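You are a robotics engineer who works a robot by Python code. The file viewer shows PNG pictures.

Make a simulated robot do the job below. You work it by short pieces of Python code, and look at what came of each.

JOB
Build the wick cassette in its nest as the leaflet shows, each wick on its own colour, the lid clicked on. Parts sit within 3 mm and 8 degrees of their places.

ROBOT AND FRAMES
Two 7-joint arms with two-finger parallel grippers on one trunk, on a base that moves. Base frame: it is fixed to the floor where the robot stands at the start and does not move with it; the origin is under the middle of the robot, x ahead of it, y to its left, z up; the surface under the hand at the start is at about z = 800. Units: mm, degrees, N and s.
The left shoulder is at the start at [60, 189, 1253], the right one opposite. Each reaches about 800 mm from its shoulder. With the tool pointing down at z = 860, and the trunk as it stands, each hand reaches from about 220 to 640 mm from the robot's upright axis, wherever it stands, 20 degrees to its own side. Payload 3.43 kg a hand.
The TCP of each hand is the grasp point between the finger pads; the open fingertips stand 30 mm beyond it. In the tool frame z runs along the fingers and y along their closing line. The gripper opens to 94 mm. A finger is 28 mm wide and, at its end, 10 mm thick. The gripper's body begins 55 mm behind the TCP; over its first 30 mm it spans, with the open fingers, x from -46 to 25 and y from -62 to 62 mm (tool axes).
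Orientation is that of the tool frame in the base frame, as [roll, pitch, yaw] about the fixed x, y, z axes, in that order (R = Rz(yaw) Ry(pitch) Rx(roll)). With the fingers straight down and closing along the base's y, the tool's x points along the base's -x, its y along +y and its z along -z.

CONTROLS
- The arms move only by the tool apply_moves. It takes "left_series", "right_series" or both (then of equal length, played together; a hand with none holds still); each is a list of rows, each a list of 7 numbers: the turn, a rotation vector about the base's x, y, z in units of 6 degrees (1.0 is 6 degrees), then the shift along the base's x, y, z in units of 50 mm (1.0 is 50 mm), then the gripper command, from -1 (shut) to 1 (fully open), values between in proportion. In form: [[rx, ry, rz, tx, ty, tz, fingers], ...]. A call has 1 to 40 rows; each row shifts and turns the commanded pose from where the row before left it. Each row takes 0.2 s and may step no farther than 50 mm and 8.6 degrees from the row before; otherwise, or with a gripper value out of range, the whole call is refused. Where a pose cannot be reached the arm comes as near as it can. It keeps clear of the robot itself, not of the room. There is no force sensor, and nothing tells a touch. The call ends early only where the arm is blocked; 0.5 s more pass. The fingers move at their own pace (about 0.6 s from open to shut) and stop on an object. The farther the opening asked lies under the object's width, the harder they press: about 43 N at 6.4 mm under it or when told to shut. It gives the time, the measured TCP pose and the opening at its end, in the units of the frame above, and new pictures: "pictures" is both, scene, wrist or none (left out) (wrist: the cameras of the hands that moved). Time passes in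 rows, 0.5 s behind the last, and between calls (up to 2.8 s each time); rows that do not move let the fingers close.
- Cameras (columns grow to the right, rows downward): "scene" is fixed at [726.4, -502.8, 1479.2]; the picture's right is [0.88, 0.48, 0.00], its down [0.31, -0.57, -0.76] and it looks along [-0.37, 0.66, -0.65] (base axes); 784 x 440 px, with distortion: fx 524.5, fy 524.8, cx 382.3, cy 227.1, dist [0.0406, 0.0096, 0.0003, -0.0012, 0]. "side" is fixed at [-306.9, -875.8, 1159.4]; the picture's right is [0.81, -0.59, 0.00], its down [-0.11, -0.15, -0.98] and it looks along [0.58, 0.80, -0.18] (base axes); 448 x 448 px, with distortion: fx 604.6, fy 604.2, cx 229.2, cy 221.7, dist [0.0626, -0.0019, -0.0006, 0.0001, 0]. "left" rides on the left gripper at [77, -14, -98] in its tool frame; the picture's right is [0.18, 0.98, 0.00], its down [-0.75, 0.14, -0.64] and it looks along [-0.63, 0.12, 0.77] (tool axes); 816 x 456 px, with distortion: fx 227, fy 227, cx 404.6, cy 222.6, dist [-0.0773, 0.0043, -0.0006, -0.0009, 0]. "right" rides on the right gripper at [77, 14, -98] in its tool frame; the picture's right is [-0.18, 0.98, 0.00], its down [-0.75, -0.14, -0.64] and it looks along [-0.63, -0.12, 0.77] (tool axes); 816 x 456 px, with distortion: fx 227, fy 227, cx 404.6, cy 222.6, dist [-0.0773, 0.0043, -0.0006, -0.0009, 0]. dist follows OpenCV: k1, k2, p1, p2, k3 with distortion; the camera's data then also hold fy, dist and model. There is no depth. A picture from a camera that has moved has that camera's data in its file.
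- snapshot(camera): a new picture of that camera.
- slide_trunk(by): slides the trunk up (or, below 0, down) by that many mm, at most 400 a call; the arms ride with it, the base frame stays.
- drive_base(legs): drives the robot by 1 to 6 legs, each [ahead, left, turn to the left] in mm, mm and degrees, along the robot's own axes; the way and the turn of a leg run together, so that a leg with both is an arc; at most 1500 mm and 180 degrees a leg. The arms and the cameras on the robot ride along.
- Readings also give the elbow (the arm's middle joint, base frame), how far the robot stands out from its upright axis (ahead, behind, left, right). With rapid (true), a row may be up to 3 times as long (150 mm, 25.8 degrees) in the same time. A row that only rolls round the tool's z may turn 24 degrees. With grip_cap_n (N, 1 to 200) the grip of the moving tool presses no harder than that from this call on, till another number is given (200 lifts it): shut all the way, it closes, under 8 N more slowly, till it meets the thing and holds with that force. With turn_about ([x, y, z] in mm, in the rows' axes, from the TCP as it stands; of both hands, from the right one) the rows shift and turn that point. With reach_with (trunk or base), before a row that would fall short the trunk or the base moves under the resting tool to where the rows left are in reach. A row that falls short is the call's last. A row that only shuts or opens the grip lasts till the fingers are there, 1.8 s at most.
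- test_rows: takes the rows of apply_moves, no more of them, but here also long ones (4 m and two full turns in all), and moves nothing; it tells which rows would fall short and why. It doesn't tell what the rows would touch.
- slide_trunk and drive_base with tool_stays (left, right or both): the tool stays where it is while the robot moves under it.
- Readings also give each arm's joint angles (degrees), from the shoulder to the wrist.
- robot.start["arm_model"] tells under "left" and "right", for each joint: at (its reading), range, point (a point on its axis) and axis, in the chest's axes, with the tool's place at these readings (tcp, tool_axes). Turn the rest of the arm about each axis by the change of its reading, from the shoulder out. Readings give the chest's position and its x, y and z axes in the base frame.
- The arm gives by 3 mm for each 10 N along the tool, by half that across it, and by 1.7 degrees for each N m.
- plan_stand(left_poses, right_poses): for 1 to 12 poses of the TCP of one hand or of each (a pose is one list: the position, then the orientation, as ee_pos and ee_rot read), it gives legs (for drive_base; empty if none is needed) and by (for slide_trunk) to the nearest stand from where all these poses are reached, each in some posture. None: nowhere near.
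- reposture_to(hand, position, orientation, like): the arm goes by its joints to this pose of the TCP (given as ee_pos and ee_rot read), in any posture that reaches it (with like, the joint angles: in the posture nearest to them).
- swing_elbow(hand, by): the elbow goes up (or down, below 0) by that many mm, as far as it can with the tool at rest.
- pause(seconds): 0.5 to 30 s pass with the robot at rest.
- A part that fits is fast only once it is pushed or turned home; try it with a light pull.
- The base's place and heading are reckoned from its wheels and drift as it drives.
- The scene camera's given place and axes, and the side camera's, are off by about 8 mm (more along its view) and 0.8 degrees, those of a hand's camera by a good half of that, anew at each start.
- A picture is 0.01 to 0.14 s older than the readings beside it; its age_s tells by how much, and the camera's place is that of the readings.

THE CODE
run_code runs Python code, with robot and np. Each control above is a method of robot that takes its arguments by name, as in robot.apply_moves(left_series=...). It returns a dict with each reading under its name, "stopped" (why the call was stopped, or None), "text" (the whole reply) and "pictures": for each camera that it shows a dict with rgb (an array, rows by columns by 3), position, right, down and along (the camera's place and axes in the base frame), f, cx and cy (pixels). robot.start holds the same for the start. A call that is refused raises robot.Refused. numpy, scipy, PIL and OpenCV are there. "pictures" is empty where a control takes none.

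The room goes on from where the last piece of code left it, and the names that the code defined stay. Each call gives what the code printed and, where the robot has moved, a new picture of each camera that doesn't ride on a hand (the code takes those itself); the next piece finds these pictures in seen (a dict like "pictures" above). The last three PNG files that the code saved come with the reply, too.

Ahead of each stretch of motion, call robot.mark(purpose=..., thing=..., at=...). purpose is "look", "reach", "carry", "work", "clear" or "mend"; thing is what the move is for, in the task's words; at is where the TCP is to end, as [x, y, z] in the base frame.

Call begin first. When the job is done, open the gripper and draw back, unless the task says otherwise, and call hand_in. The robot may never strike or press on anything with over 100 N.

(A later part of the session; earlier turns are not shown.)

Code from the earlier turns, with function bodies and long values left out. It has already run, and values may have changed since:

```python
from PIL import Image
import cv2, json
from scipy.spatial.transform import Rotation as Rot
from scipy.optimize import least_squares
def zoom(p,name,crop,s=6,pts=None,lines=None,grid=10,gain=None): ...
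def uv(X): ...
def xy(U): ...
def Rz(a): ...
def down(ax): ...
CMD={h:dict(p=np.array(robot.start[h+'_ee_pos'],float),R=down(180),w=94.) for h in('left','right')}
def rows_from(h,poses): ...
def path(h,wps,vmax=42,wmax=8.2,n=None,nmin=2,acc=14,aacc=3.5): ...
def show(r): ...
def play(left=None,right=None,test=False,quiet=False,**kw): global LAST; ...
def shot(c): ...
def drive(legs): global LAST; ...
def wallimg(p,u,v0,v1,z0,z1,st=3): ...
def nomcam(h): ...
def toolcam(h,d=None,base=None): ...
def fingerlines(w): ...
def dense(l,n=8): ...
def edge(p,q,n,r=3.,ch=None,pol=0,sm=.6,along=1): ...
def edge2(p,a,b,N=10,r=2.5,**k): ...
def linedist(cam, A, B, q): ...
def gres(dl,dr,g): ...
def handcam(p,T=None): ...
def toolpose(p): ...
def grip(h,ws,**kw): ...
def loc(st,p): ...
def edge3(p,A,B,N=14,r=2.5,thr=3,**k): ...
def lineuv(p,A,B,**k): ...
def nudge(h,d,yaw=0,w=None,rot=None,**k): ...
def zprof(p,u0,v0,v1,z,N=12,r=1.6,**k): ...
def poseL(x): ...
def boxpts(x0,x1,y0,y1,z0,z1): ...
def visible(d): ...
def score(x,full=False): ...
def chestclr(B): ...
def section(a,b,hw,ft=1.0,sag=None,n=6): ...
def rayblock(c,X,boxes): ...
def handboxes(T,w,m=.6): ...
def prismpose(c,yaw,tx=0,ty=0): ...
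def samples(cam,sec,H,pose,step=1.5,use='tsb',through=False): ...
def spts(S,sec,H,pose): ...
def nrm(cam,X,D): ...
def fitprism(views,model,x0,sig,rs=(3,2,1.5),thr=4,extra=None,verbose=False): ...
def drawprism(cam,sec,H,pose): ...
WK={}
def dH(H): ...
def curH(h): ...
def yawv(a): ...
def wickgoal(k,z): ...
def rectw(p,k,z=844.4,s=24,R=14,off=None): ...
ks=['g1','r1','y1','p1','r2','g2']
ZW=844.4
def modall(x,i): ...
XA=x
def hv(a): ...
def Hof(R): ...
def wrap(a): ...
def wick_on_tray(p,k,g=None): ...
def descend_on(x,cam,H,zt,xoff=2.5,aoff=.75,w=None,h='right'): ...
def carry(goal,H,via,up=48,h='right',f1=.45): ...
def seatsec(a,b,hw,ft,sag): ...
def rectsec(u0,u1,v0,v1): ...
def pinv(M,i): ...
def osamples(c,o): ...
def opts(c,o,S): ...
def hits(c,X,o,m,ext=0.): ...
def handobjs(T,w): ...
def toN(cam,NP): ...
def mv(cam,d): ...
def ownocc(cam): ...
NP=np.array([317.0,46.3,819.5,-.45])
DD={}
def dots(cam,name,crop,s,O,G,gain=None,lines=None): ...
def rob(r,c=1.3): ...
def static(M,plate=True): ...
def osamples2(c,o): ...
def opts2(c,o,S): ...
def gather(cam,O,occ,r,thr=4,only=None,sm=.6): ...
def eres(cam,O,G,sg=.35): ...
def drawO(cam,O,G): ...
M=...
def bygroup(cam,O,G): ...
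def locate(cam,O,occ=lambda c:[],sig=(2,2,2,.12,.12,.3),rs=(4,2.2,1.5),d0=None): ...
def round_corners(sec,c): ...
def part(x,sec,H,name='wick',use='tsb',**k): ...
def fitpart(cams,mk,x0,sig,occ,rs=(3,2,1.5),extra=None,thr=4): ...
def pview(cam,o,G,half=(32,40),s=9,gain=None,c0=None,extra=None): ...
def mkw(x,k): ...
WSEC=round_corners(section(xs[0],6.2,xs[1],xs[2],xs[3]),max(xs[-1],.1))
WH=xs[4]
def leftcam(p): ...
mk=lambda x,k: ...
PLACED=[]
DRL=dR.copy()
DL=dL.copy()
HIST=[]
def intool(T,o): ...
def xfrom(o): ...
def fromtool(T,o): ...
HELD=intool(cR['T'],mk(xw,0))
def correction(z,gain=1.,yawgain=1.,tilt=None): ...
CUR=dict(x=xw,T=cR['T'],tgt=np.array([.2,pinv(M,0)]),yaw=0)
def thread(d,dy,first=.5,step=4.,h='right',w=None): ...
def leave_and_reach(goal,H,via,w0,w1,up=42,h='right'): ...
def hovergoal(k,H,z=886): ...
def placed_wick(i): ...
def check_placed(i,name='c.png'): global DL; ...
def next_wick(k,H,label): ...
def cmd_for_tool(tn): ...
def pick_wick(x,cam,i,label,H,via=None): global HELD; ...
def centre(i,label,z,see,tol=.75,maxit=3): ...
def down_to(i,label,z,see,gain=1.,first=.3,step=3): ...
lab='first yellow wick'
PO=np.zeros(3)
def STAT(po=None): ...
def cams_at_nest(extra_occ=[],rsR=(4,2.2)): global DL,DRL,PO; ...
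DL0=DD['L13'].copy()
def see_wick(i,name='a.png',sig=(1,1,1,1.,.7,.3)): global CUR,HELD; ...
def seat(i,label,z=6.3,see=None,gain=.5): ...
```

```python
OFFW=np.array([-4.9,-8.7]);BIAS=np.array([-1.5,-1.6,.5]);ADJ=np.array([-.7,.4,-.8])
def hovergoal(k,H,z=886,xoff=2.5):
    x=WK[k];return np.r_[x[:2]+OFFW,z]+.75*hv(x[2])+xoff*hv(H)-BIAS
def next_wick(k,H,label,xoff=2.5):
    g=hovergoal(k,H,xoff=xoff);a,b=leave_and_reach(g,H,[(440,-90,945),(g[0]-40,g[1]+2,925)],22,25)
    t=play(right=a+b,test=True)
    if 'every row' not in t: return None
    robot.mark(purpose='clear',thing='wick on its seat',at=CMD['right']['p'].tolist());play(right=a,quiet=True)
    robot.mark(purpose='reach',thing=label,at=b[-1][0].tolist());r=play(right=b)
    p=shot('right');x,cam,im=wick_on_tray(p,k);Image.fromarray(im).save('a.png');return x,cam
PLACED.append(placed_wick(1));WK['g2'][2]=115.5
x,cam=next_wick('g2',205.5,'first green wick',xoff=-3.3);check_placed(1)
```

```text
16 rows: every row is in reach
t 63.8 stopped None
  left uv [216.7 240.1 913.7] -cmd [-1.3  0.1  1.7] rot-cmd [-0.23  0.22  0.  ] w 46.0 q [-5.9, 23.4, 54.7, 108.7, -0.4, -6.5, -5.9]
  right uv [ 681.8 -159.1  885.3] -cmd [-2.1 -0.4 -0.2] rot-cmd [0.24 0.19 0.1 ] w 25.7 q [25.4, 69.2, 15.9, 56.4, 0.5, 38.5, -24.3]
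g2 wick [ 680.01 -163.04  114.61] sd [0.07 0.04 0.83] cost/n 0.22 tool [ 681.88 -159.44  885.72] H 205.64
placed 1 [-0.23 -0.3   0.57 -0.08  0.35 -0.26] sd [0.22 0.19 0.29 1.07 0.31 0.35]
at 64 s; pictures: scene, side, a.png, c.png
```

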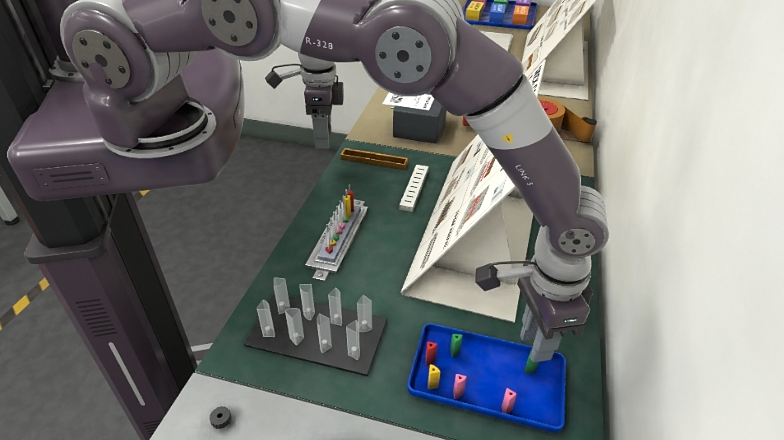

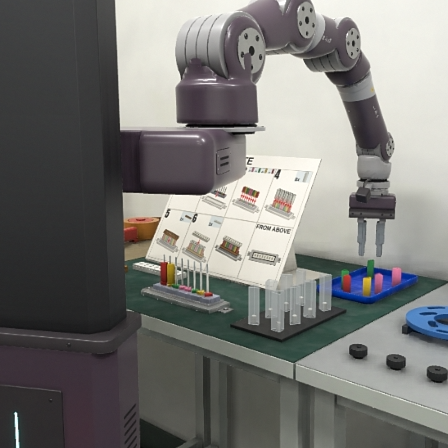

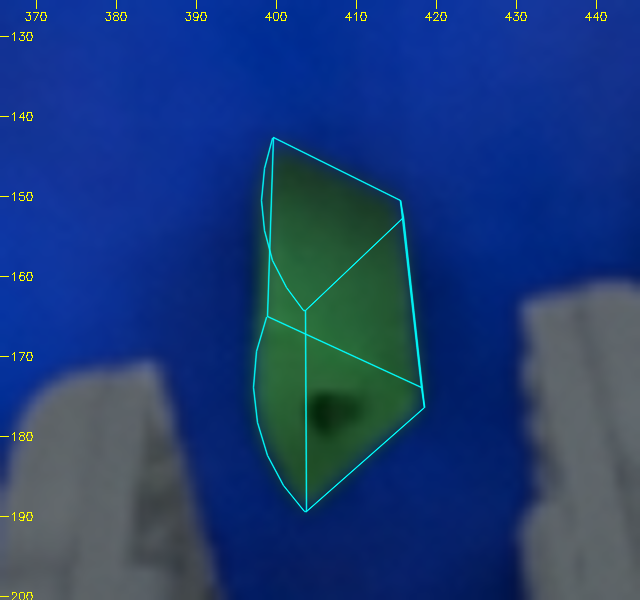

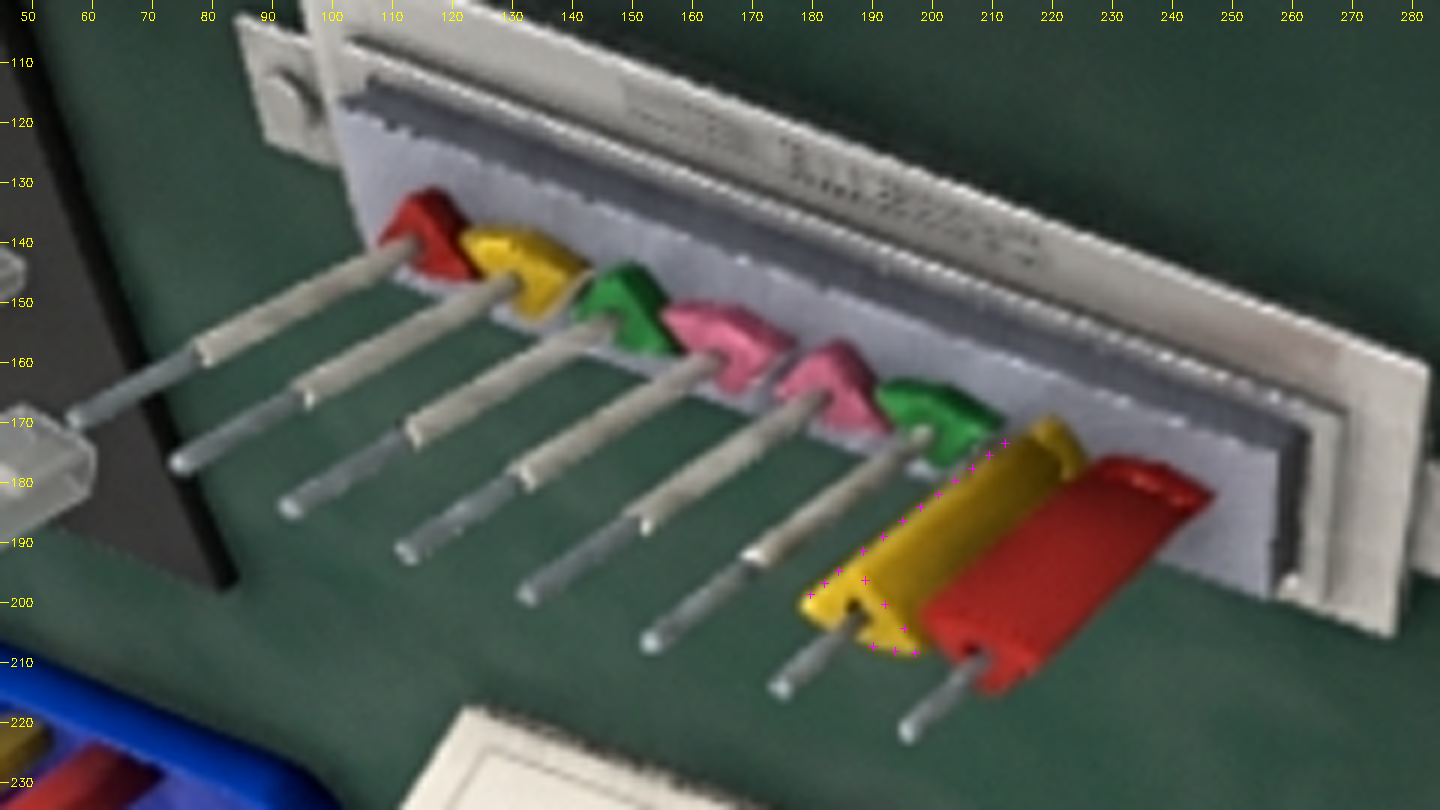

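```python
def pick_wick(x,cam,i,label,H,via=None,flip=False):
    global HELD,DRL
    pr=descend_on(x,cam,H,ZW+14,w=24,xoff=-3.3 if flip else 2.5)
    robot.mark(purpose='reach',thing=label,at=pr[-1][0].tolist());play(right=pr,quiet=True)
    r=grip('right',[0],grip_cap_n=12,quiet=True);print('width',r['right_gripper_width'])
    if not 12.3<r['right_gripper_width']<14.6: return False
    s=1-2*(i%2);tn=np.array([s*(.2+.6),pinv(M,i)-(2.5 if flip else 3.4),M[3]+(4.5 if flip else 3.5)+54.7]);goal=cmd_for_tool(tn);c=uv(CMD['right']['p'])
    via=via or [(c[0]-18,c[1]+1,925),(435,-115,960)]
    pr=carry(goal,89.5 if flip else 269.5,via+[(goal[0]+10,goal[1]-18,956)])
    t=play(right=pr,test=True)
    if 'every row' not in t: return False
    robot.mark(purpose='carry',thing=label,at=pr[-1][0].tolist());play(right=pr)
    Rt=down(90 if flip else 270);HELD=intool((tn,Rt),part([s*.2,pinv(M,i),tn[2]-54.7,(i%2)*180,0,0],WSEC,WH))
    return True
DRL270=DRL.copy();lab='first green wick'
if pick_wick(x,cam,2,lab,x[2]+90,via=[(665,-164,925),(555,-160,950),(435,-110,960)],flip=True):
    xw=see_wick(2,sig=(1.5,1.5,1.5,1,.7,.3));zoom(CUR['cR'],'b.png',(330,0,490,240),5)
```

```text
delta [  0.83  -1.54 -27.32] yaw -1.03
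width 13.1
19 rows: every row is in reach
t 71.8 stopped None
  left uv [215.7 241.1 912.8] -cmd [-2.3  1.1  0.8] rot-cmd [-0.23  0.22  0.  ] w 46.0 q [-5.9, 25.1, 53.6, 108.9, -0.4, -7.3, -6.0]
  right uv [317.8  66.4 938.7] -cmd [-2.5 -0.1 -0.6] rot-cmd [-0.08 -0.12  0.5 ] w 13.1 q [-32.9, 33.7, 32.2, 114.2, 50.7, -0.2, 99.6]
 R [-1.15  0.78  1.15  0.03  0.01 -0.16] {'base': 0.8, 'plate': 0.11, 'pin': 0.05, 'seat': 0.4, 'shank': 0.69}
 L [-0.72  3.44  2.45 -0.07 -0.01 -0.28] {'base': 0.44, 'plate': 0.09, 'seat': 0.18, 'pin': 0.2, 'shank': 0.08} PO [-0.36 -0.09 -0.07]
 wick off u,v [-1.34 -2.07] z 66.78 yaw 1.18 tilt [-0.79  0.14] 
  in tool [ 2.53 -0.98 54.11] tool [ -0.23  21.12 120.89] tool-cmd [-3.57  0.93  1.1 ]
at 72 s; pictures: scene, side, a.png, b.png
```

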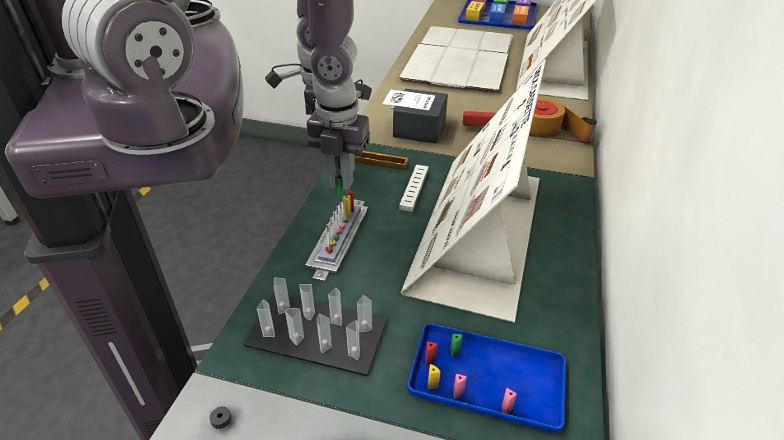

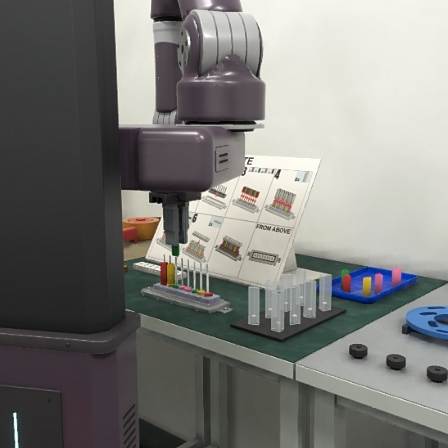

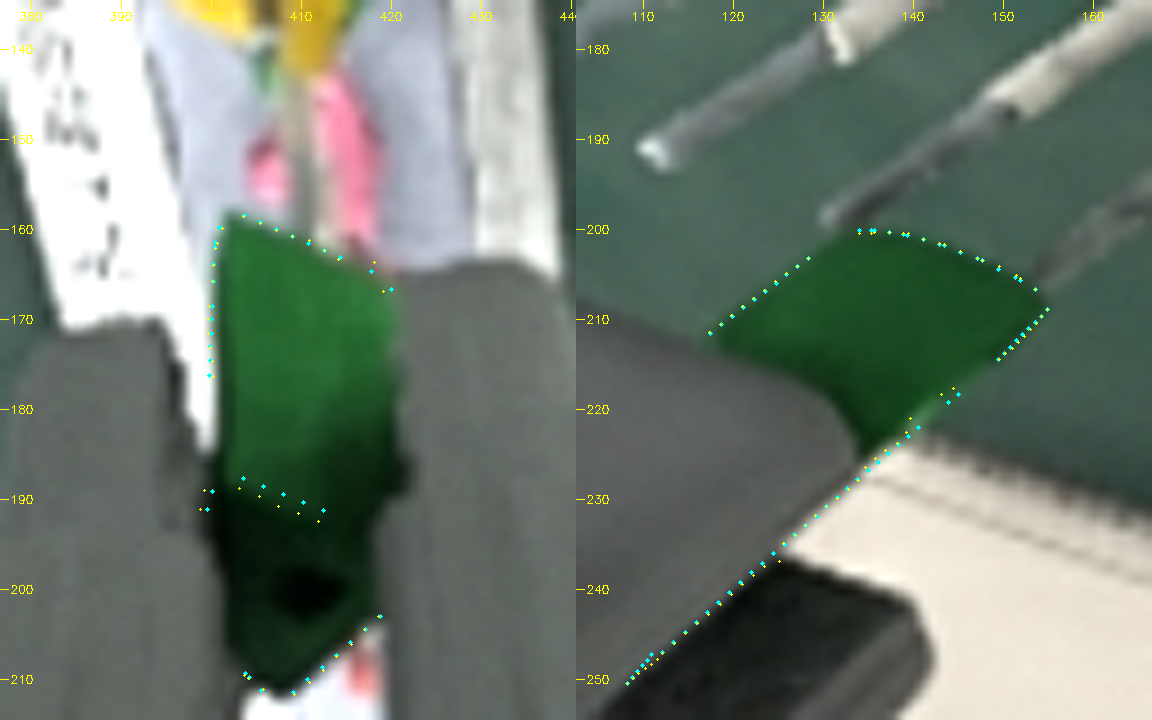

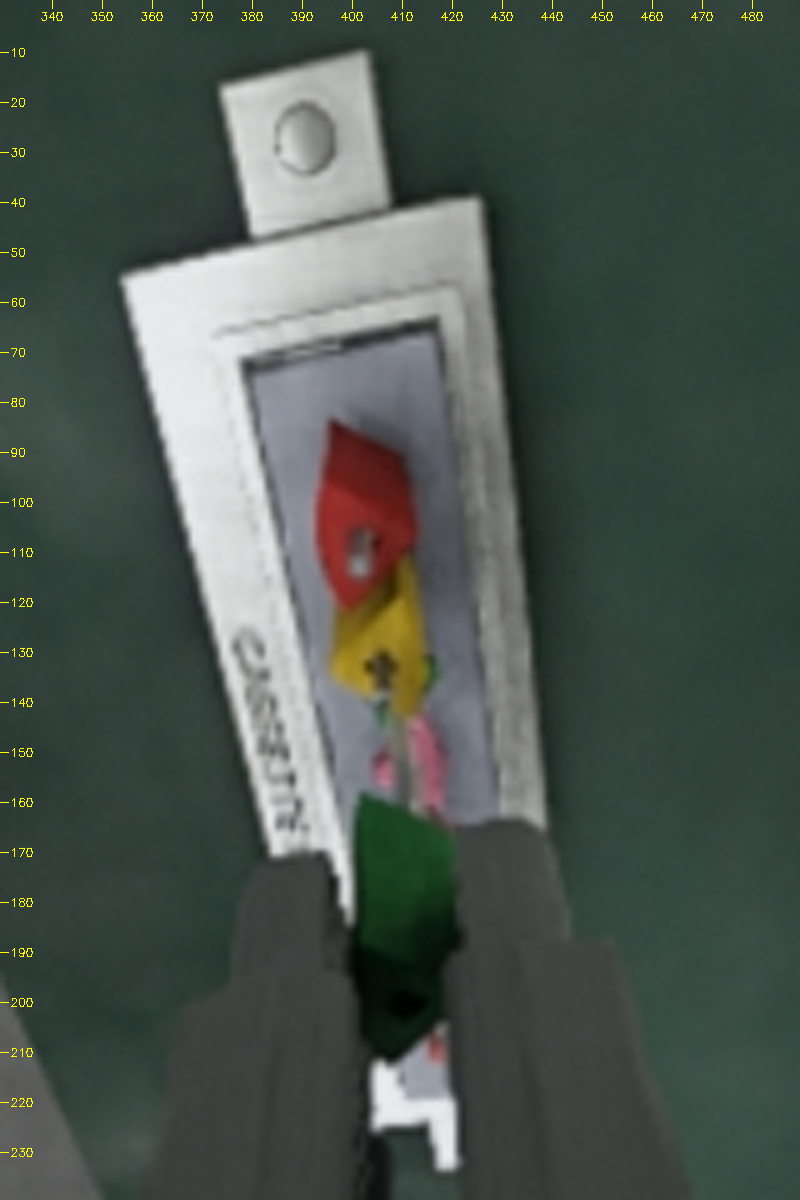

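```python
def insert_wick(i,lab):
    if not centre(i,lab,M[3]+1.8,see_wick): print('not centred');return False
    if not down_to(i,lab,50,see_wick,gain=.7): return False
    if not down_to(i,lab,37.5,see_wick,gain=.6,first=2,step=3.5): return False
    seat(i,lab,z=6.6);return True
print(insert_wick(2,lab))
```

```text
correct [ 1.31  2.04 -3.59] -1.18
 R [-0.27  0.09  0.48  0.01  0.03 -0.15] {'base': 0.79, 'plate': 0.09, 'pin': 0.1, 'seat': 0.51}
 L [-0.4   3.54  2.37 -0.06 -0.   -0.29] {'base': 0.46, 'plate': 0.1, 'seat': 0.16, 'pin': 0.11, 'shank': 0.1} PO [-0.2  -0.05 -0.12]
 wick off u,v [ 0.44 -1.62] z 62.55 yaw -0.83 tilt [-0.12  0.01] 
  in tool [ 2.58 -1.01 54.16] tool [  1.59  21.55 116.72] tool-cmd [-3.05 -0.68  0.52]
correct [-0.42  1.62  0.64] 0.0
 R [-0.86 -0.43  0.76  0.01  0.03 -0.25] {'base': 0.91, 'plate': 0.09, 'pin': 0.17, 'seat': 0.1, 'shank': 0.09}
 L [-0.52  3.58  2.42 -0.06 -0.   -0.32] {'base': 0.46, 'plate': 0.1, 'seat': 0.15, 'pin': 0.17, 'shank': 0.11} PO [-0.23  0.03 -0.12]
 wick off u,v [ 0.09 -0.6 ] z 64.16 yaw -1.01 tilt [-0.17 -0.23] 
  in tool [ 2.68 -0.97 53.87] tool [  1.13  22.47 118.04] tool-cmd [-3.09 -1.38  1.19]
down [ -0.06   0.42 -14.16]
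 R [-0.98 -0.13  0.09 -0.04  0.03 -0.24] {'base': 0.81, 'plate': 0.12, 'pin': 0.35, 'seat': 0.65}
 L [-0.56  3.39  2.25 -0.07 -0.02 -0.28] {'base': 0.51, 'plate': 0.17, 'seat': 0.15, 'pin': 0.17, 'shank': 0.14} PO [-0.33  0.11 -0.13]
 wick off u,v [0.55 0.22] z 49.43 yaw -1.16 tilt [-0.25 -0.16] 
  in tool [ 2.43 -0.93 54.01] tool [  1.65  23.61 103.45] tool-cmd [-2.51 -0.66  0.77]
  z err -0.57 slip [-0.25  0.05  0.14]
down [ -0.33  -0.13 -11.93]
 R [-0.39  0.49  0.58  0.04  0.04 -0.35] {'base': 0.97, 'plate': 0.11, 'pin': 0.2, 'seat': 0.32}
 L [-0.48  3.47  2.42 -0.06  0.01 -0.32] {'base': 0.47, 'plate': 0.1, 'seat': 0.15, 'pin': 0.21, 'shank': 0.11} PO [-0.25 -0.04 -0.14]
 wick off u,v [-0.11 -0.49] z 37.25 yaw -1.02 tilt [ 0.08 -0.01] 
  in tool [ 2.66 -0.83 54.04] tool [ 0.89 22.6  91.29] tool-cmd [-2.94 -1.54  0.54]
  z err -0.25 slip [0.23 0.1  0.03]
seat [  0.06   0.24 -30.65]
 R [-1.09 -0.21  0.3  -0.02  0.03 -0.25] {'base': 0.64, 'plate': 0.1, 'seat': 0.6, 'pin': 0.66}
 L [-0.58  3.09  2.22 -0.07  0.01 -0.25] {'base': 0.46, 'plate': 0.15, 'seat': 0.15, 'pin': 0.13, 'shank': 0.1} PO [-0.43 -0.06 -0.12]
 wick off u,v [-0.48  0.13] z 6.45 yaw -1.15 tilt [-0.25 -0.12] 
  in tool [ 2.63 -0.79 54.11] tool [ 0.35 23.3  60.57] tool-cmd [-3.53 -1.09  0.47]
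True
at 78 s; pictures: scene, side, a.png
```

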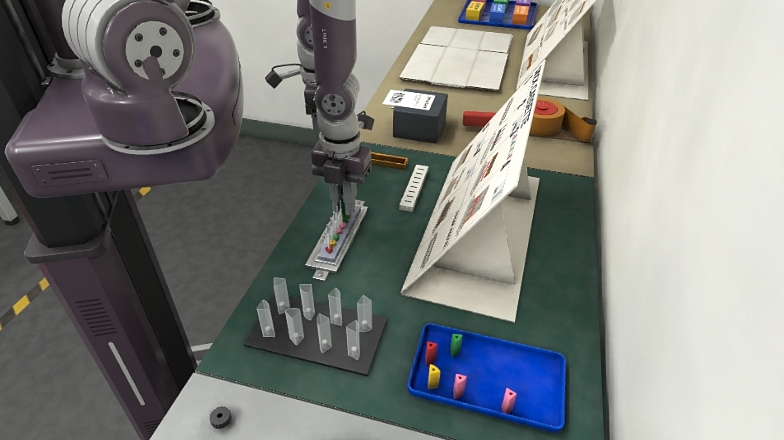

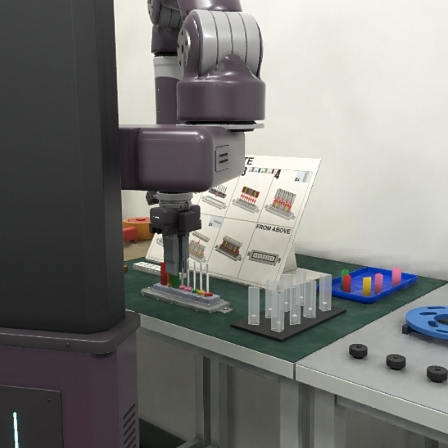

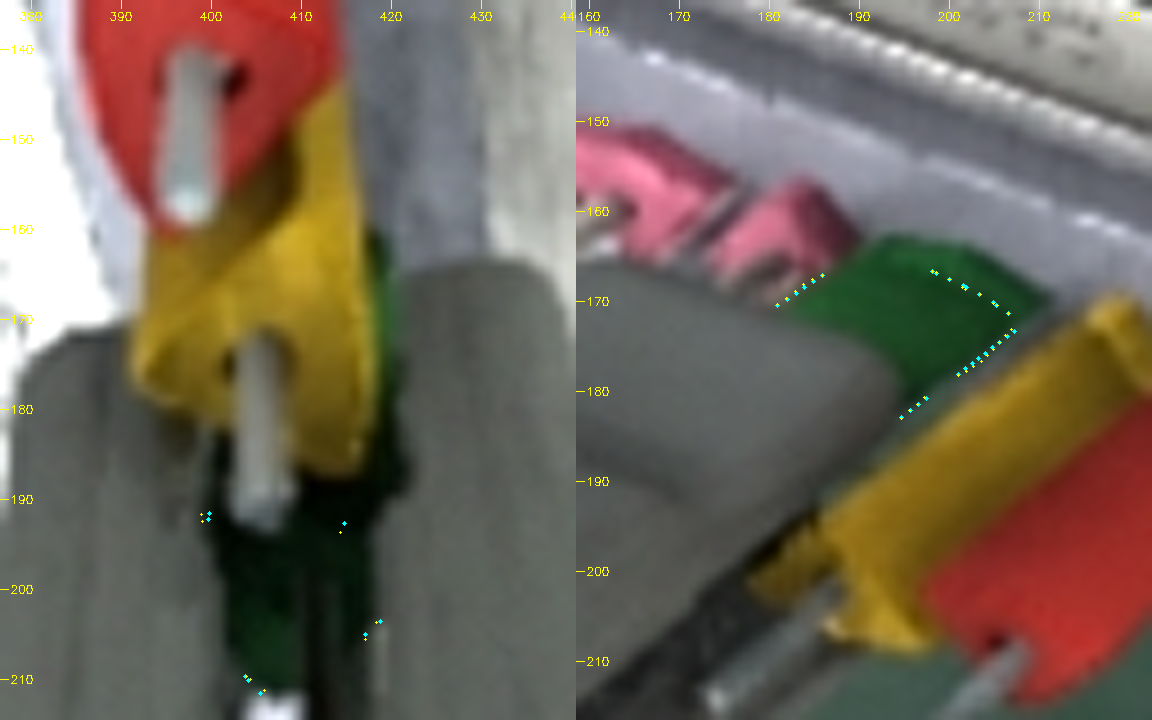

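```python
def polydist(A,B):
    def d(P,Q):
        a=Q;b=np.roll(Q,-1,0);t=np.clip(((P[:,None]-a)*(b-a)).sum(2)/((b-a)**2).sum(1),0,1);return np.linalg.norm(P[:,None]-a-t[...,None]*(b-a),axis=2).min()
    s=1
    if any(cv2.pointPolygonTest(B.astype(np.float32),(float(p[0]),float(p[1])),False)>0 for p in A) or any(cv2.pointPolygonTest(A.astype(np.float32),(float(p[0]),float(p[1])),False)>0 for p in B): s=-1
    return s*min(d(A,B),d(B,A))
def R2d(a): return Rz(a)[:2,:2]
def fingerpolys(c,H,w,th=10): return [rectsec(-14,14,w/2,w/2+th)@R2d(H).T+c,rectsec(-14,14,-w/2-th,-w/2)@R2d(H).T+c]
for k in ['g1','r1','y1','p1']: WK[k]=np.r_[WK[k][:2],XA[5:].reshape(-1,3)[ks.index(k),2]]
for k,H,rest in[('p1',231.5,['y1','r1','g1','p2']),('g1',242,['r1','y1']),('y1',153,['r1'])]:
    for xo in(2.5,1.2):
        for w in(24,20):
            x=WK[k];c=x[:2]+(.75*hv(x[2])+(xo+.7)*hv(H))[:2]
            print(k,xo,w,{o:round(min(polydist(f,WSEC@R2d(WK[o][2]).T+WK[o][:2]) for f in fingerpolys(c,H,w)),1) for o in rest})
```

```text
p1 2.5 24 {'y1': np.float64(0.1), 'r1': np.float64(36.4), 'g1': np.float64(35.2), 'p2': np.float64(39.5)}
p1 2.5 20 {'y1': np.float64(2.1), 'r1': np.float64(38.4), 'g1': np.float64(36.8), 'p2': np.float64(41.0)}
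p1 1.2 24 {'y1': np.float64(0.2), 'r1': np.float64(36.4), 'g1': np.float64(34.4), 'p2': np.float64(38.6)}
p1 1.2 20 {'y1': np.float64(2.2), 'r1': np.float64(38.4), 'g1': np.float64(35.9), 'p2': np.float64(40.2)}
g1 2.5 24 {'r1': np.float64(12.6), 'y1': np.float64(43.7)}
g1 2.5 20 {'r1': np.float64(12.6), 'y1': np.float64(43.7)}
g1 1.2 24 {'r1': np.float64(13.9), 'y1': np.float64(45.0)}
g1 1.2 20 {'r1': np.float64(13.9), 'y1': np.float64(45.0)}
y1 2.5 24 {'r1': np.float64(7.6)}
y1 2.5 20 {'r1': np.float64(8.5)}
y1 1.2 24 {'r1': np.float64(8.7)}
y1 1.2 20 {'r1': np.float64(9.7)}
at 78 s; pictures: none, as the robot has not moved
```

```python
def next_wick(k,H,label,xoff=2.5,w0=22,w1=25,z=886,via=None):
    g=hovergoal(k,H,z=z,xoff=xoff);a,b=leave_and_reach(g,H,via or [(430,-105,945),(g[0]-40,g[1]+8,925)],w0,w1)
    t=play(right=a+b,test=True)
    if 'every row' not in t: return None
    robot.mark(purpose='clear',thing='wick on its seat',at=CMD['right']['p'].tolist());play(right=a,quiet=True)
    robot.mark(purpose='reach',thing=label,at=b[-1][0].tolist());r=play(right=b)
    p=shot('right');x,cam,im=wick_on_tray(p,k);Image.fromarray(im).save('a.png');return x,cam
PLACED.append(placed_wick(2));OFFW=np.array([-4.7,-7.8]);WK['p1'][2]=141
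x,cam=next_wick('p1',231,'first pink wick',xoff=2,w0=19.5,w1=19.5,z=881);check_placed(2);zoom(cam,'b.png',(330,110,500,270),5)
```

```text
23 rows: every row is in reach
t 84.2 stopped None
  left uv [216.8 242.  912.2] -cmd [-1.2  2.   0.2] rot-cmd [-0.14  0.27  0.  ] w 46.0 q [-5.9, 25.1, 53.6, 108.9, -0.4, -7.3, -6.0]
  right uv [ 583.8 -229.5  879.2] -cmd [-0.9  0.2 -1.3] rot-cmd [-0.05  0.13 -0.1 ] w 19.2 q [34.8, 56.0, 23.4, 83.0, 0.1, 17.6, -58.6]
p1 wick [ 586.52 -230.9   143.91] sd [0.06 0.06 0.65] cost/n 0.26 tool [ 583.5  -229.81  880.54] H 230.87
placed 2 [-0.07 -0.1   0.21 -2.54  0.18 -0.14] sd [0.2  0.18 0.3  0.79 0.31 0.34]
at 84 s; pictures: scene, side, a.png, c.png, b.png
```

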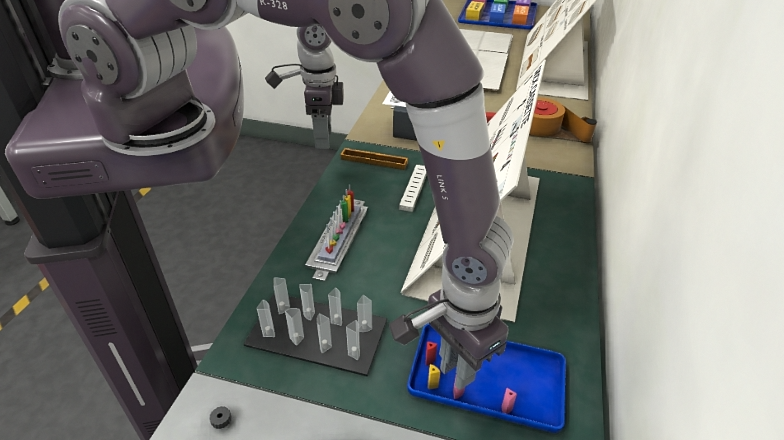

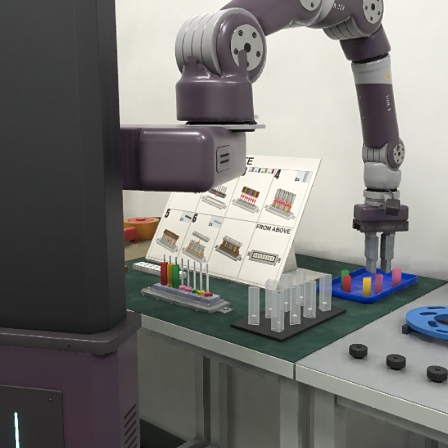

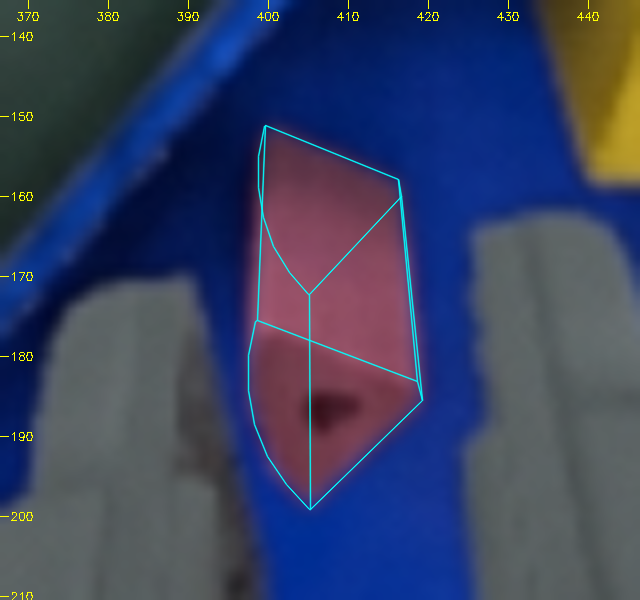

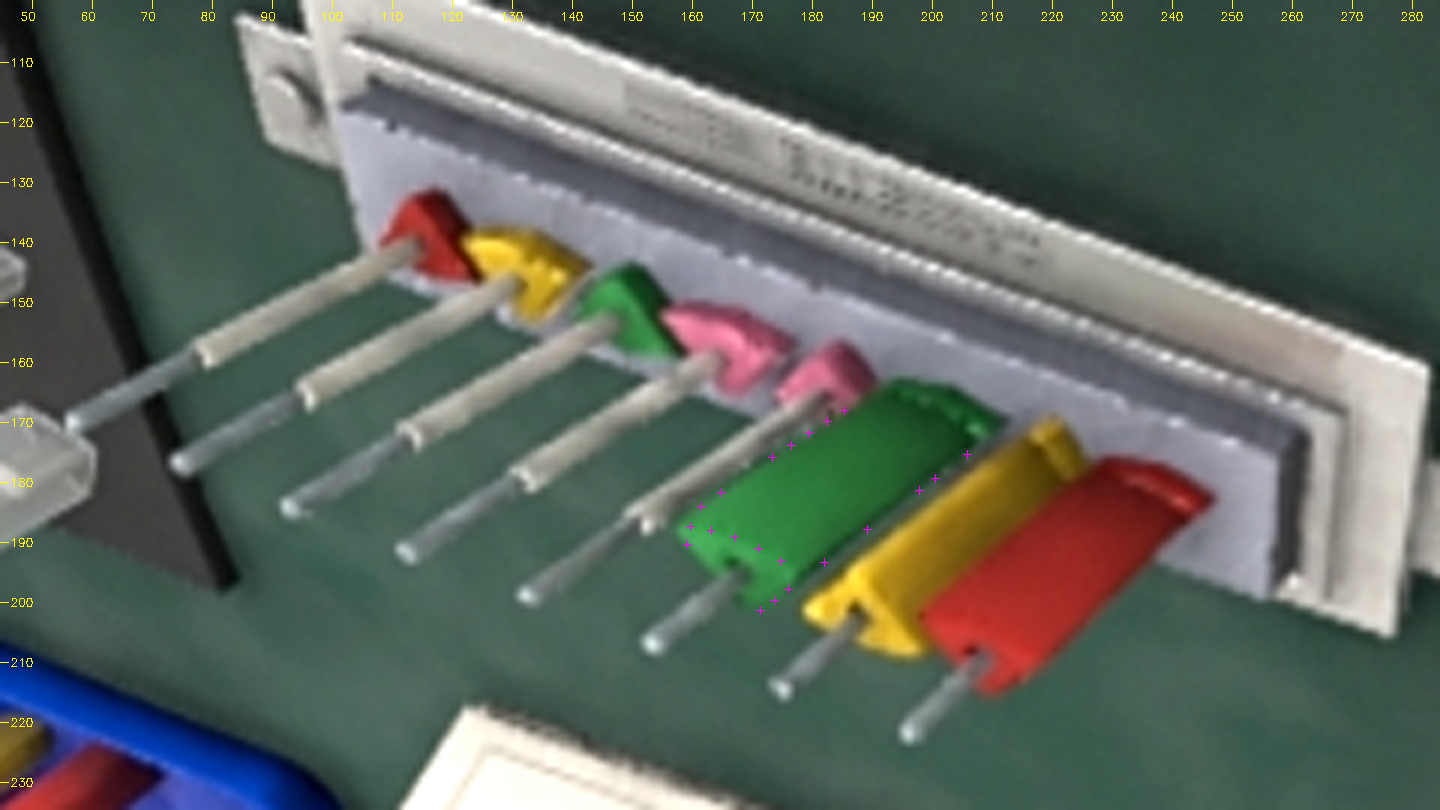

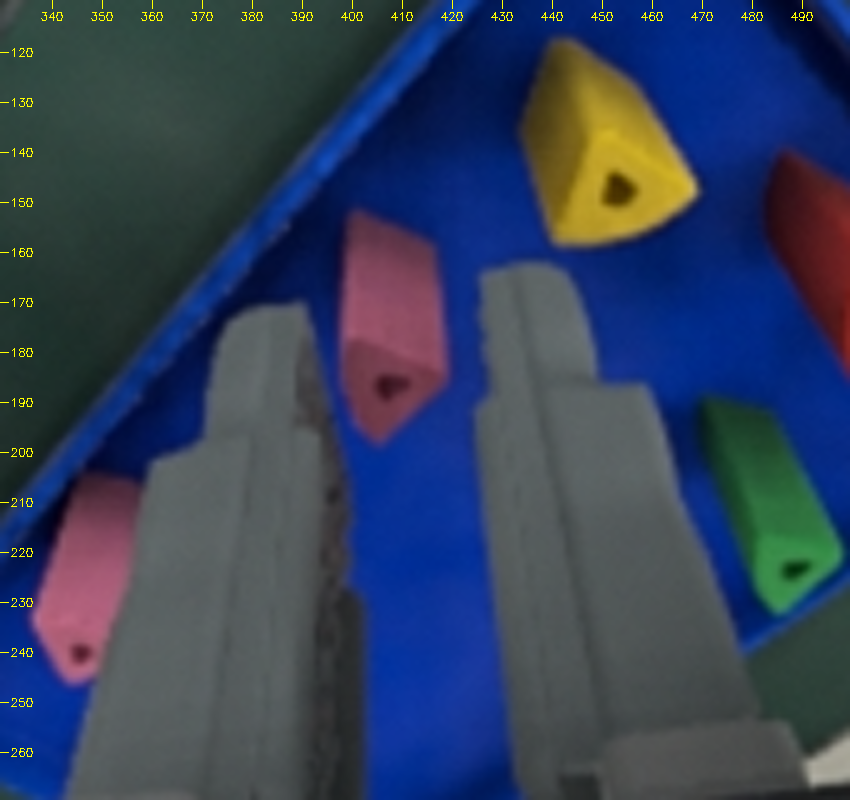

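```python
def pick_wick(x,cam,i,label,H,via=None,tight=False,xoff=2.3):
    global HELD,DRL
    if tight:
        T=uv(cam['T'][0]);d=np.array([x[0],x[1],ZW+14])+.55*hv(x[2])+xoff*hv(H)-T;print(d);dy=wrap(H-Hof(cam['T'][1]))
        pr=thread(d,dy,first=1.5,step=5.5);pr.insert(1,(pr[0][0]+[0,0,-1.5],)+pr[0][1:])
    else: pr=descend_on(x,cam,H,ZW+14,xoff=xoff)
    robot.mark(purpose='reach',thing=label,at=pr[-1][0].tolist());play(right=pr,quiet=True)
    if tight: zoom(shot('right'),'b.png',(330,110,500,270),5)
    r=grip('right',[0],grip_cap_n=12,quiet=True);print('width',r['right_gripper_width'])
    if not 12.3<r['right_gripper_width']<14.6: return False
    s=1-2*(i%2);tn=np.array([s*(.2+.6),pinv(M,i)-(xoff+.9),M[3]+3.2+54.5]);goal=cmd_for_tool(tn);c=uv(CMD['right']['p'])
    via=via or [(c[0]-18,c[1]+1,925),(435,-115,960)]
    pr=carry(goal,269.55,via+[(goal[0]+10,goal[1]-18,956)])
    t=play(right=pr,test=True)
    if 'every row' not in t: return False
    robot.mark(purpose='carry',thing=label,at=pr[-1][0].tolist());play(right=pr)
    HELD=intool((tn,down(270)),part([s*.2,pinv(M,i),tn[2]-54.5,(i%2)*180,0,0],WSEC,WH))
    return True
DRL=DRL270.copy();lab='first pink wick';x[2]=143.2
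if pick_wick(x,cam,3,lab,x[2]+90,tight=True,xoff=2): xw=see_wick(3,sig=(1.5,1.5,1.5,1.3,.7,.3))
```

```text
[  1.38  -2.37 -22.14]
width 13.3
15 rows: every row is in reach
t 90.2 stopped None
  left uv [216.1 242.4 911.6] -cmd [-1.9  2.4 -0.4] rot-cmd [-0.23  0.22  0.  ] w 46.0 q [-5.9, 25.1, 53.6, 108.9, -0.4, -7.3, -6.0]
  right uv [316.6  48.7 938.9] -cmd [-1.9 -0.4  1.1] rot-cmd [ 0.12 -0.08  0.15] w 13.3 q [-31.0, 27.8, 41.1, 111.9, 2.1, -1.0, -33.5]
 R [-1.33  3.37  0.63 -0.03  0.02 -0.18] {'base': 0.26, 'plate': 0.11, 'pin': 0.57, 'seat': 0.17, 'shank': 0.17}
 L [-0.84  3.12  2.25 -0.09  0.   -0.25] {'base': 0.52, 'plate': 0.13, 'seat': 0.15, 'pin': 0.11, 'shank': 0.06} PO [-0.55 -0.01 -0.08]
 wick off u,v [-0.35  1.14] z 65.73 yaw 0.80 tilt [-0.28  0.05] 
  in tool [-2.93 -0.72 54.85] tool [ -1.35   6.7  120.57] tool-cmd [-2.94  3.98  2.28]
at 90 s; pictures: scene, side, b.png, a.png
```

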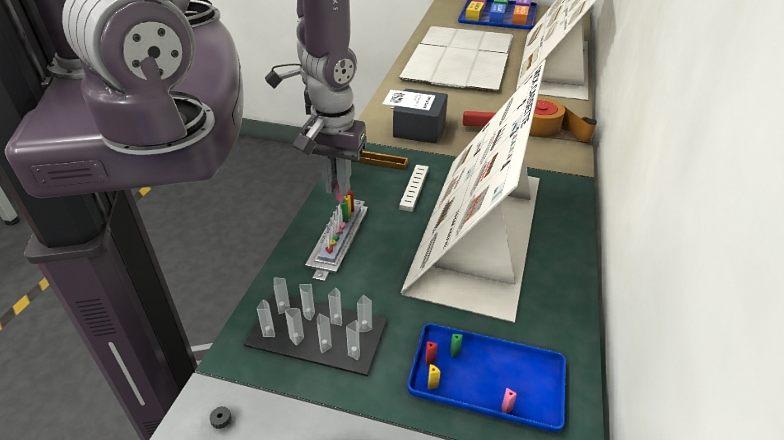

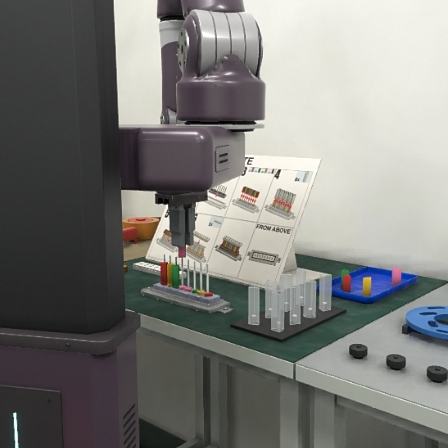

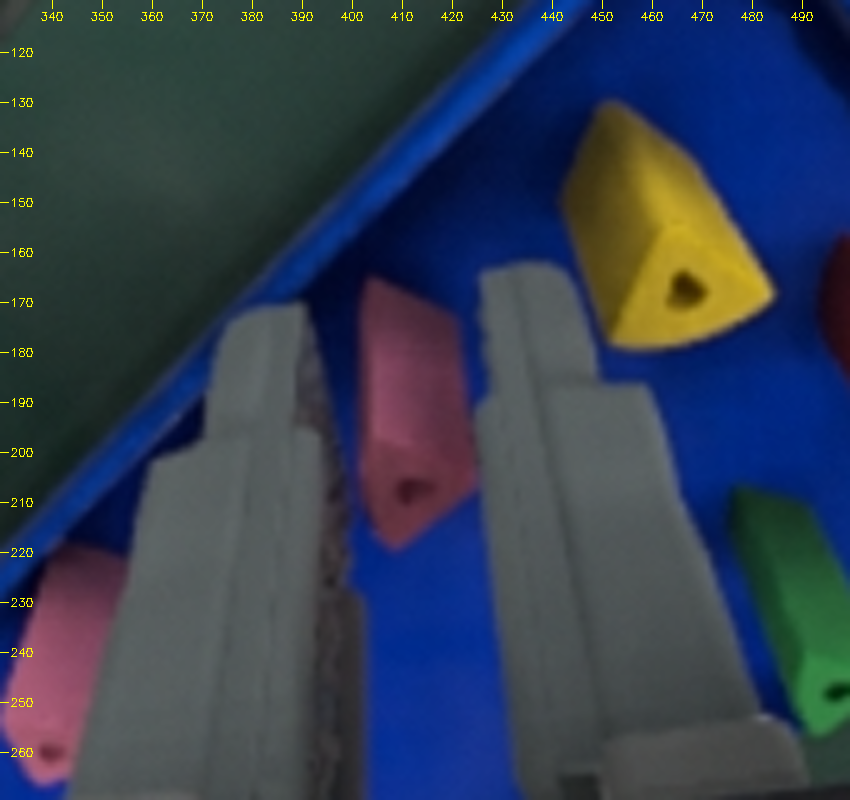

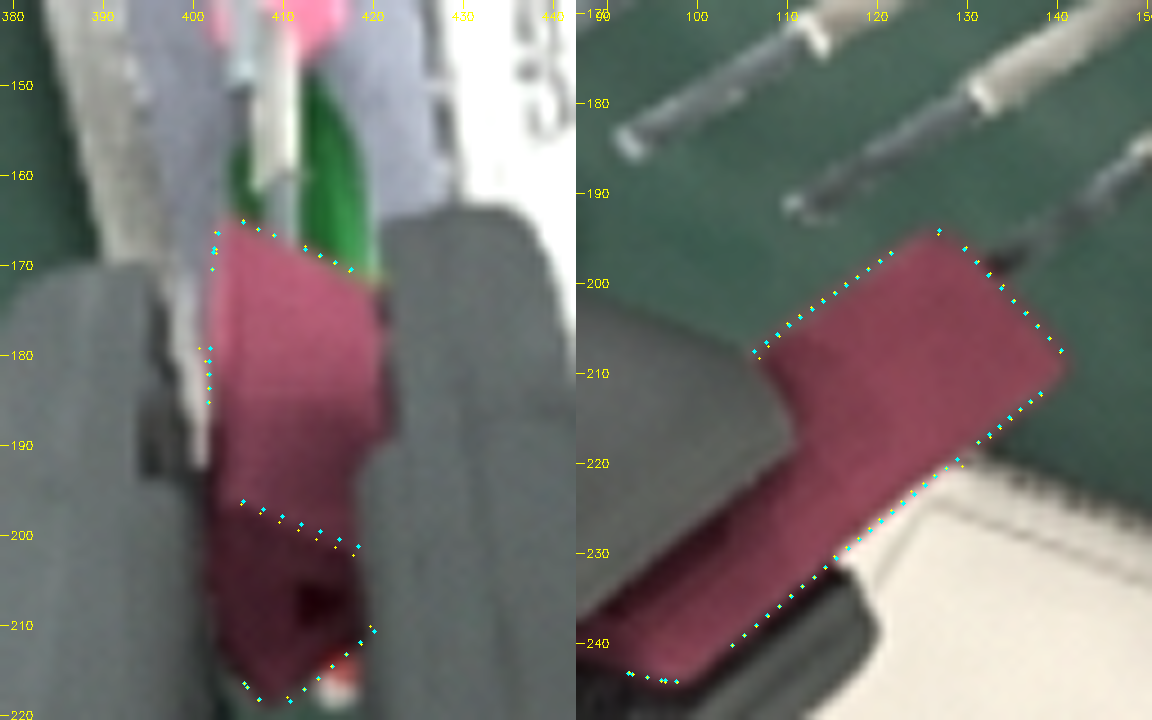

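```python
def insert_wick(i,lab):
    if not centre(i,lab,M[3]+2.0,see_wick,tol=.8): print('not centred');return False
    if not down_to(i,lab,49,see_wick,gain=.7,step=3.3): return False
    d,dy=correction(6.6,yawgain=0,gain=.5);print('seat',d);c=CMD['right']
    pr=[(c['p']+xy([d[0],d[1],d[2]*f]),c['R'],0) for f in(.06,.15,.28,.47,.68,.86,.96,1)]
    robot.mark(purpose='carry',thing=lab,at=pr[-1][0].tolist());play(right=pr,quiet=True);x=see_wick(i);return x[2]<8
print(insert_wick(3,lab))
```

```text
correct [ 0.34 -1.15 -2.34] -0.0
 R [-1.63  1.35 -0.18  0.01 -0.01 -0.13] {'base': 0.37, 'plate': 0.13, 'pin': 0.52, 'seat': 0.28, 'shank': 0.19}
 L [-0.77  3.38  2.35 -0.05 -0.02 -0.23] {'base': 0.53, 'plate': 0.1, 'seat': 0.14, 'pin': 0.13, 'shank': 0.07} PO [-0.62 -0.01 -0.08]
 wick off u,v [-0.03 -1.4 ] z 61.81 yaw -0.26 tilt [-0.23 -0.01] 
  in tool [-2.99 -0.93 54.78] tool [ -1.24   3.97 116.58] tool-cmd [-3.17  2.39  0.62]
correct [0.04 1.4  1.58] 0.0
 R [-0.95  2.49  0.94 -0.02  0.03 -0.15] {'base': 0.32, 'plate': 0.13, 'pin': 0.91, 'seat': 0.24, 'shank': 0.09}
 L [-0.56  3.39  2.07 -0.09 -0.   -0.23] {'base': 0.46, 'plate': 0.11, 'seat': 0.15, 'pin': 0.14, 'shank': 0.1} PO [-0.59 -0.01 -0.07]
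 wick off u,v [ 0.3  -0.58] z 63.31 yaw -0.03 tilt [-0.27  0.09] 
  in tool [-2.91 -0.81 54.91] tool [ -0.67   4.97 118.22] tool-cmd [-2.64  1.98  0.68]
down [ -0.2    0.41 -14.31]
 R [-0.39  2.83  0.45 -0.    0.03 -0.08] {'base': 0.26, 'plate': 0.11, 'seat': 0.26, 'shank': 0.18, 'pin': 0.21}
 L [-0.29  3.35  2.17 -0.08  0.01 -0.21] {'base': 0.59, 'plate': 0.11, 'seat': 0.17, 'pin': 0.13, 'shank': 0.07} PO [-0.3  -0.06 -0.04]
 wick off u,v [0.27 0.77] z 48.74 yaw 0.17 tilt [-0.2   0.16] 
  in tool [-3.06 -0.93 54.92] tool [ -0.85   6.13 103.65] tool-cmd [-2.62  2.74  0.43]
  z err -0.26 slip [-0.15 -0.12  0.01]
seat [ -0.14  -0.38 -42.14]
 R [-0.58  2.6   0.6   0.02  0.03 -0.03] {'base': 0.17, 'plate': 0.11, 'seat': 0.28, 'pin': 0.38, 'shank': 0.07}
 L [-0.05  3.27  2.15 -0.09  0.03 -0.19] {'base': 0.54, 'plate': 0.11, 'seat': 0.13, 'pin': 0.14, 'shank': 0.06} PO [-0.08 -0.15 -0.03]
 wick off u,v [0.11 0.39] z 7.03 yaw -0.22 tilt [-0.18  0.14] 
  in tool [-3.87 -0.8  54.98] tool [-0.88  4.91 62.  ] tool-cmd [-2.51  1.91  0.92]
True
at 95 s; pictures: scene, side, a.png
```

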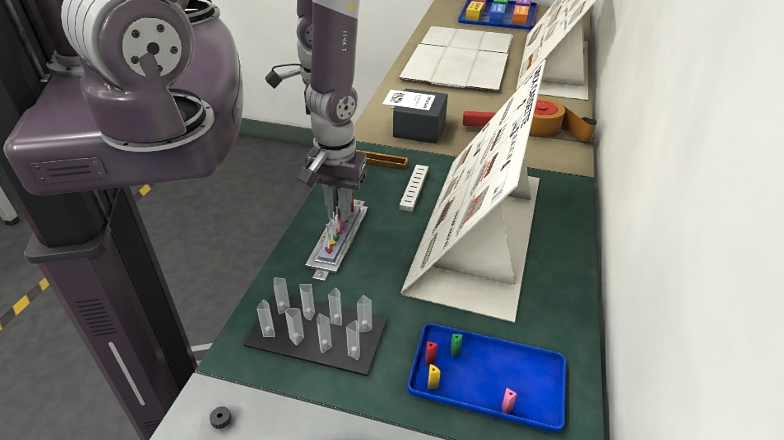

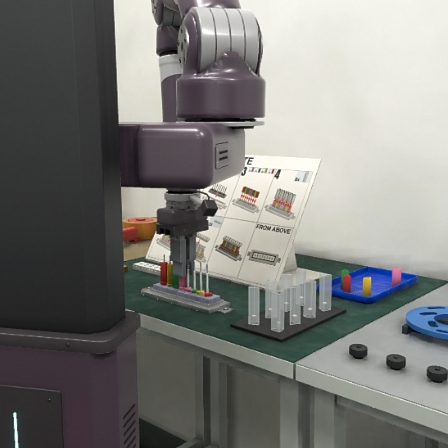

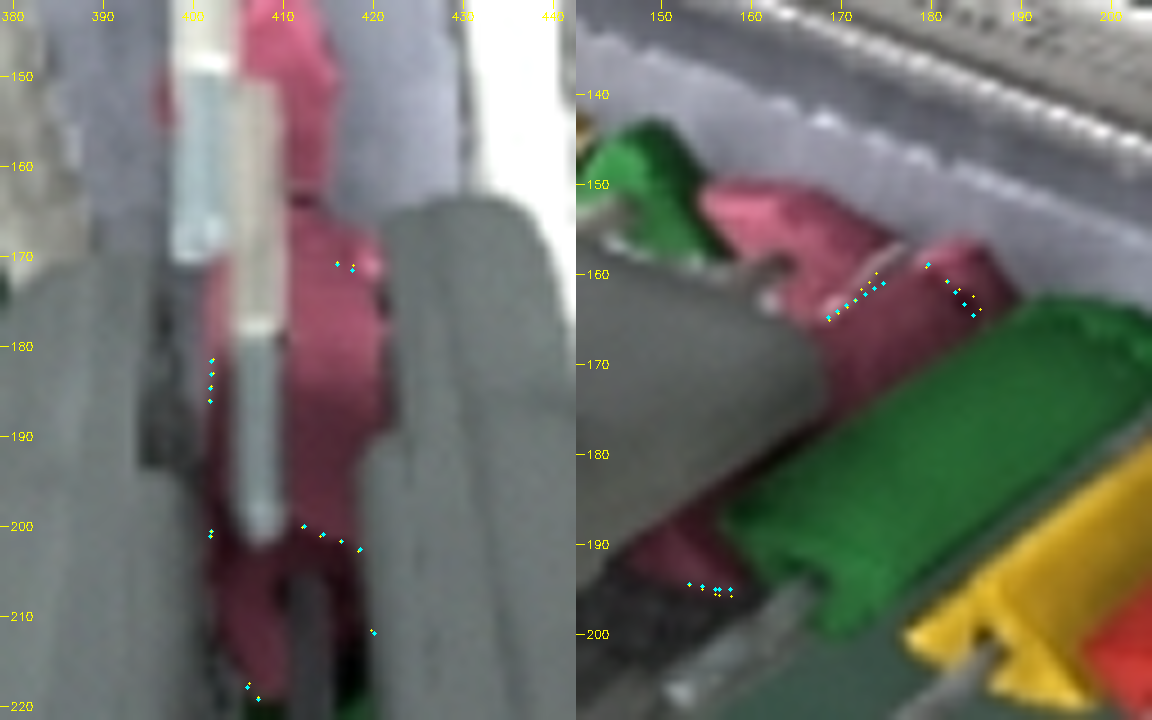

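```python
def soft(pl):
    if len(pl)<2: return pl+[pl[-1]]
    a,b=pl[-2],pl[-1];rv=Rot.from_matrix(b[1]@a[1].T).as_rotvec()
    return pl[:-1]+[(a[0]+(b[0]-a[0])*f,Rot.from_rotvec(rv*f).as_matrix()@a[1],b[2]) for f in(.85,.99)]+[b]
_carry=carry
def carry(*a,**k): return soft(_carry(*a,**k))
_lar=leave_and_reach
def leave_and_reach(*a,**k):
    x,y=_lar(*a,**k);return x,soft(y)
PLACED.append(placed_wick(3));OFFW=np.array([-4.3,-8.4]);ADJ=np.array([-1.1,0,-.9])
x,cam=next_wick('p2',287.3,'second pink wick',w0=20,w1=24,z=884);check_placed(3)
```

```text
18 rows: every row is in reach
t 100.2 stopped None
  left uv [217.  240.5 912.9] -cmd [-1.   0.5  0.9] rot-cmd [-0.14  0.27  0.  ] w 46.0 q [-5.9, 24.3, 56.1, 106.8, -0.4, -6.9, -6.0]
  right uv [ 655.9 -236.3  883.6] -cmd [-2.  -0.2  0.1] rot-cmd [ 0.1  -0.17 -0.2 ] w 24.2 q [34.3, 67.1, 16.0, 64.8, 0.1, 31.9, -114.3]
p2 wick [ 657.5  -237.94   14.8 ] sd [0.04 0.09 0.97] cost/n 0.28 tool [ 655.61 -236.4   883.69] H 287.14
placed 3 [-0.13 -0.13  0.32 -0.09  0.3  -0.26] sd [0.21 0.21 0.28 1.14 0.33 0.34]
at 100 s; pictures: scene, side, a.png, c.png
```

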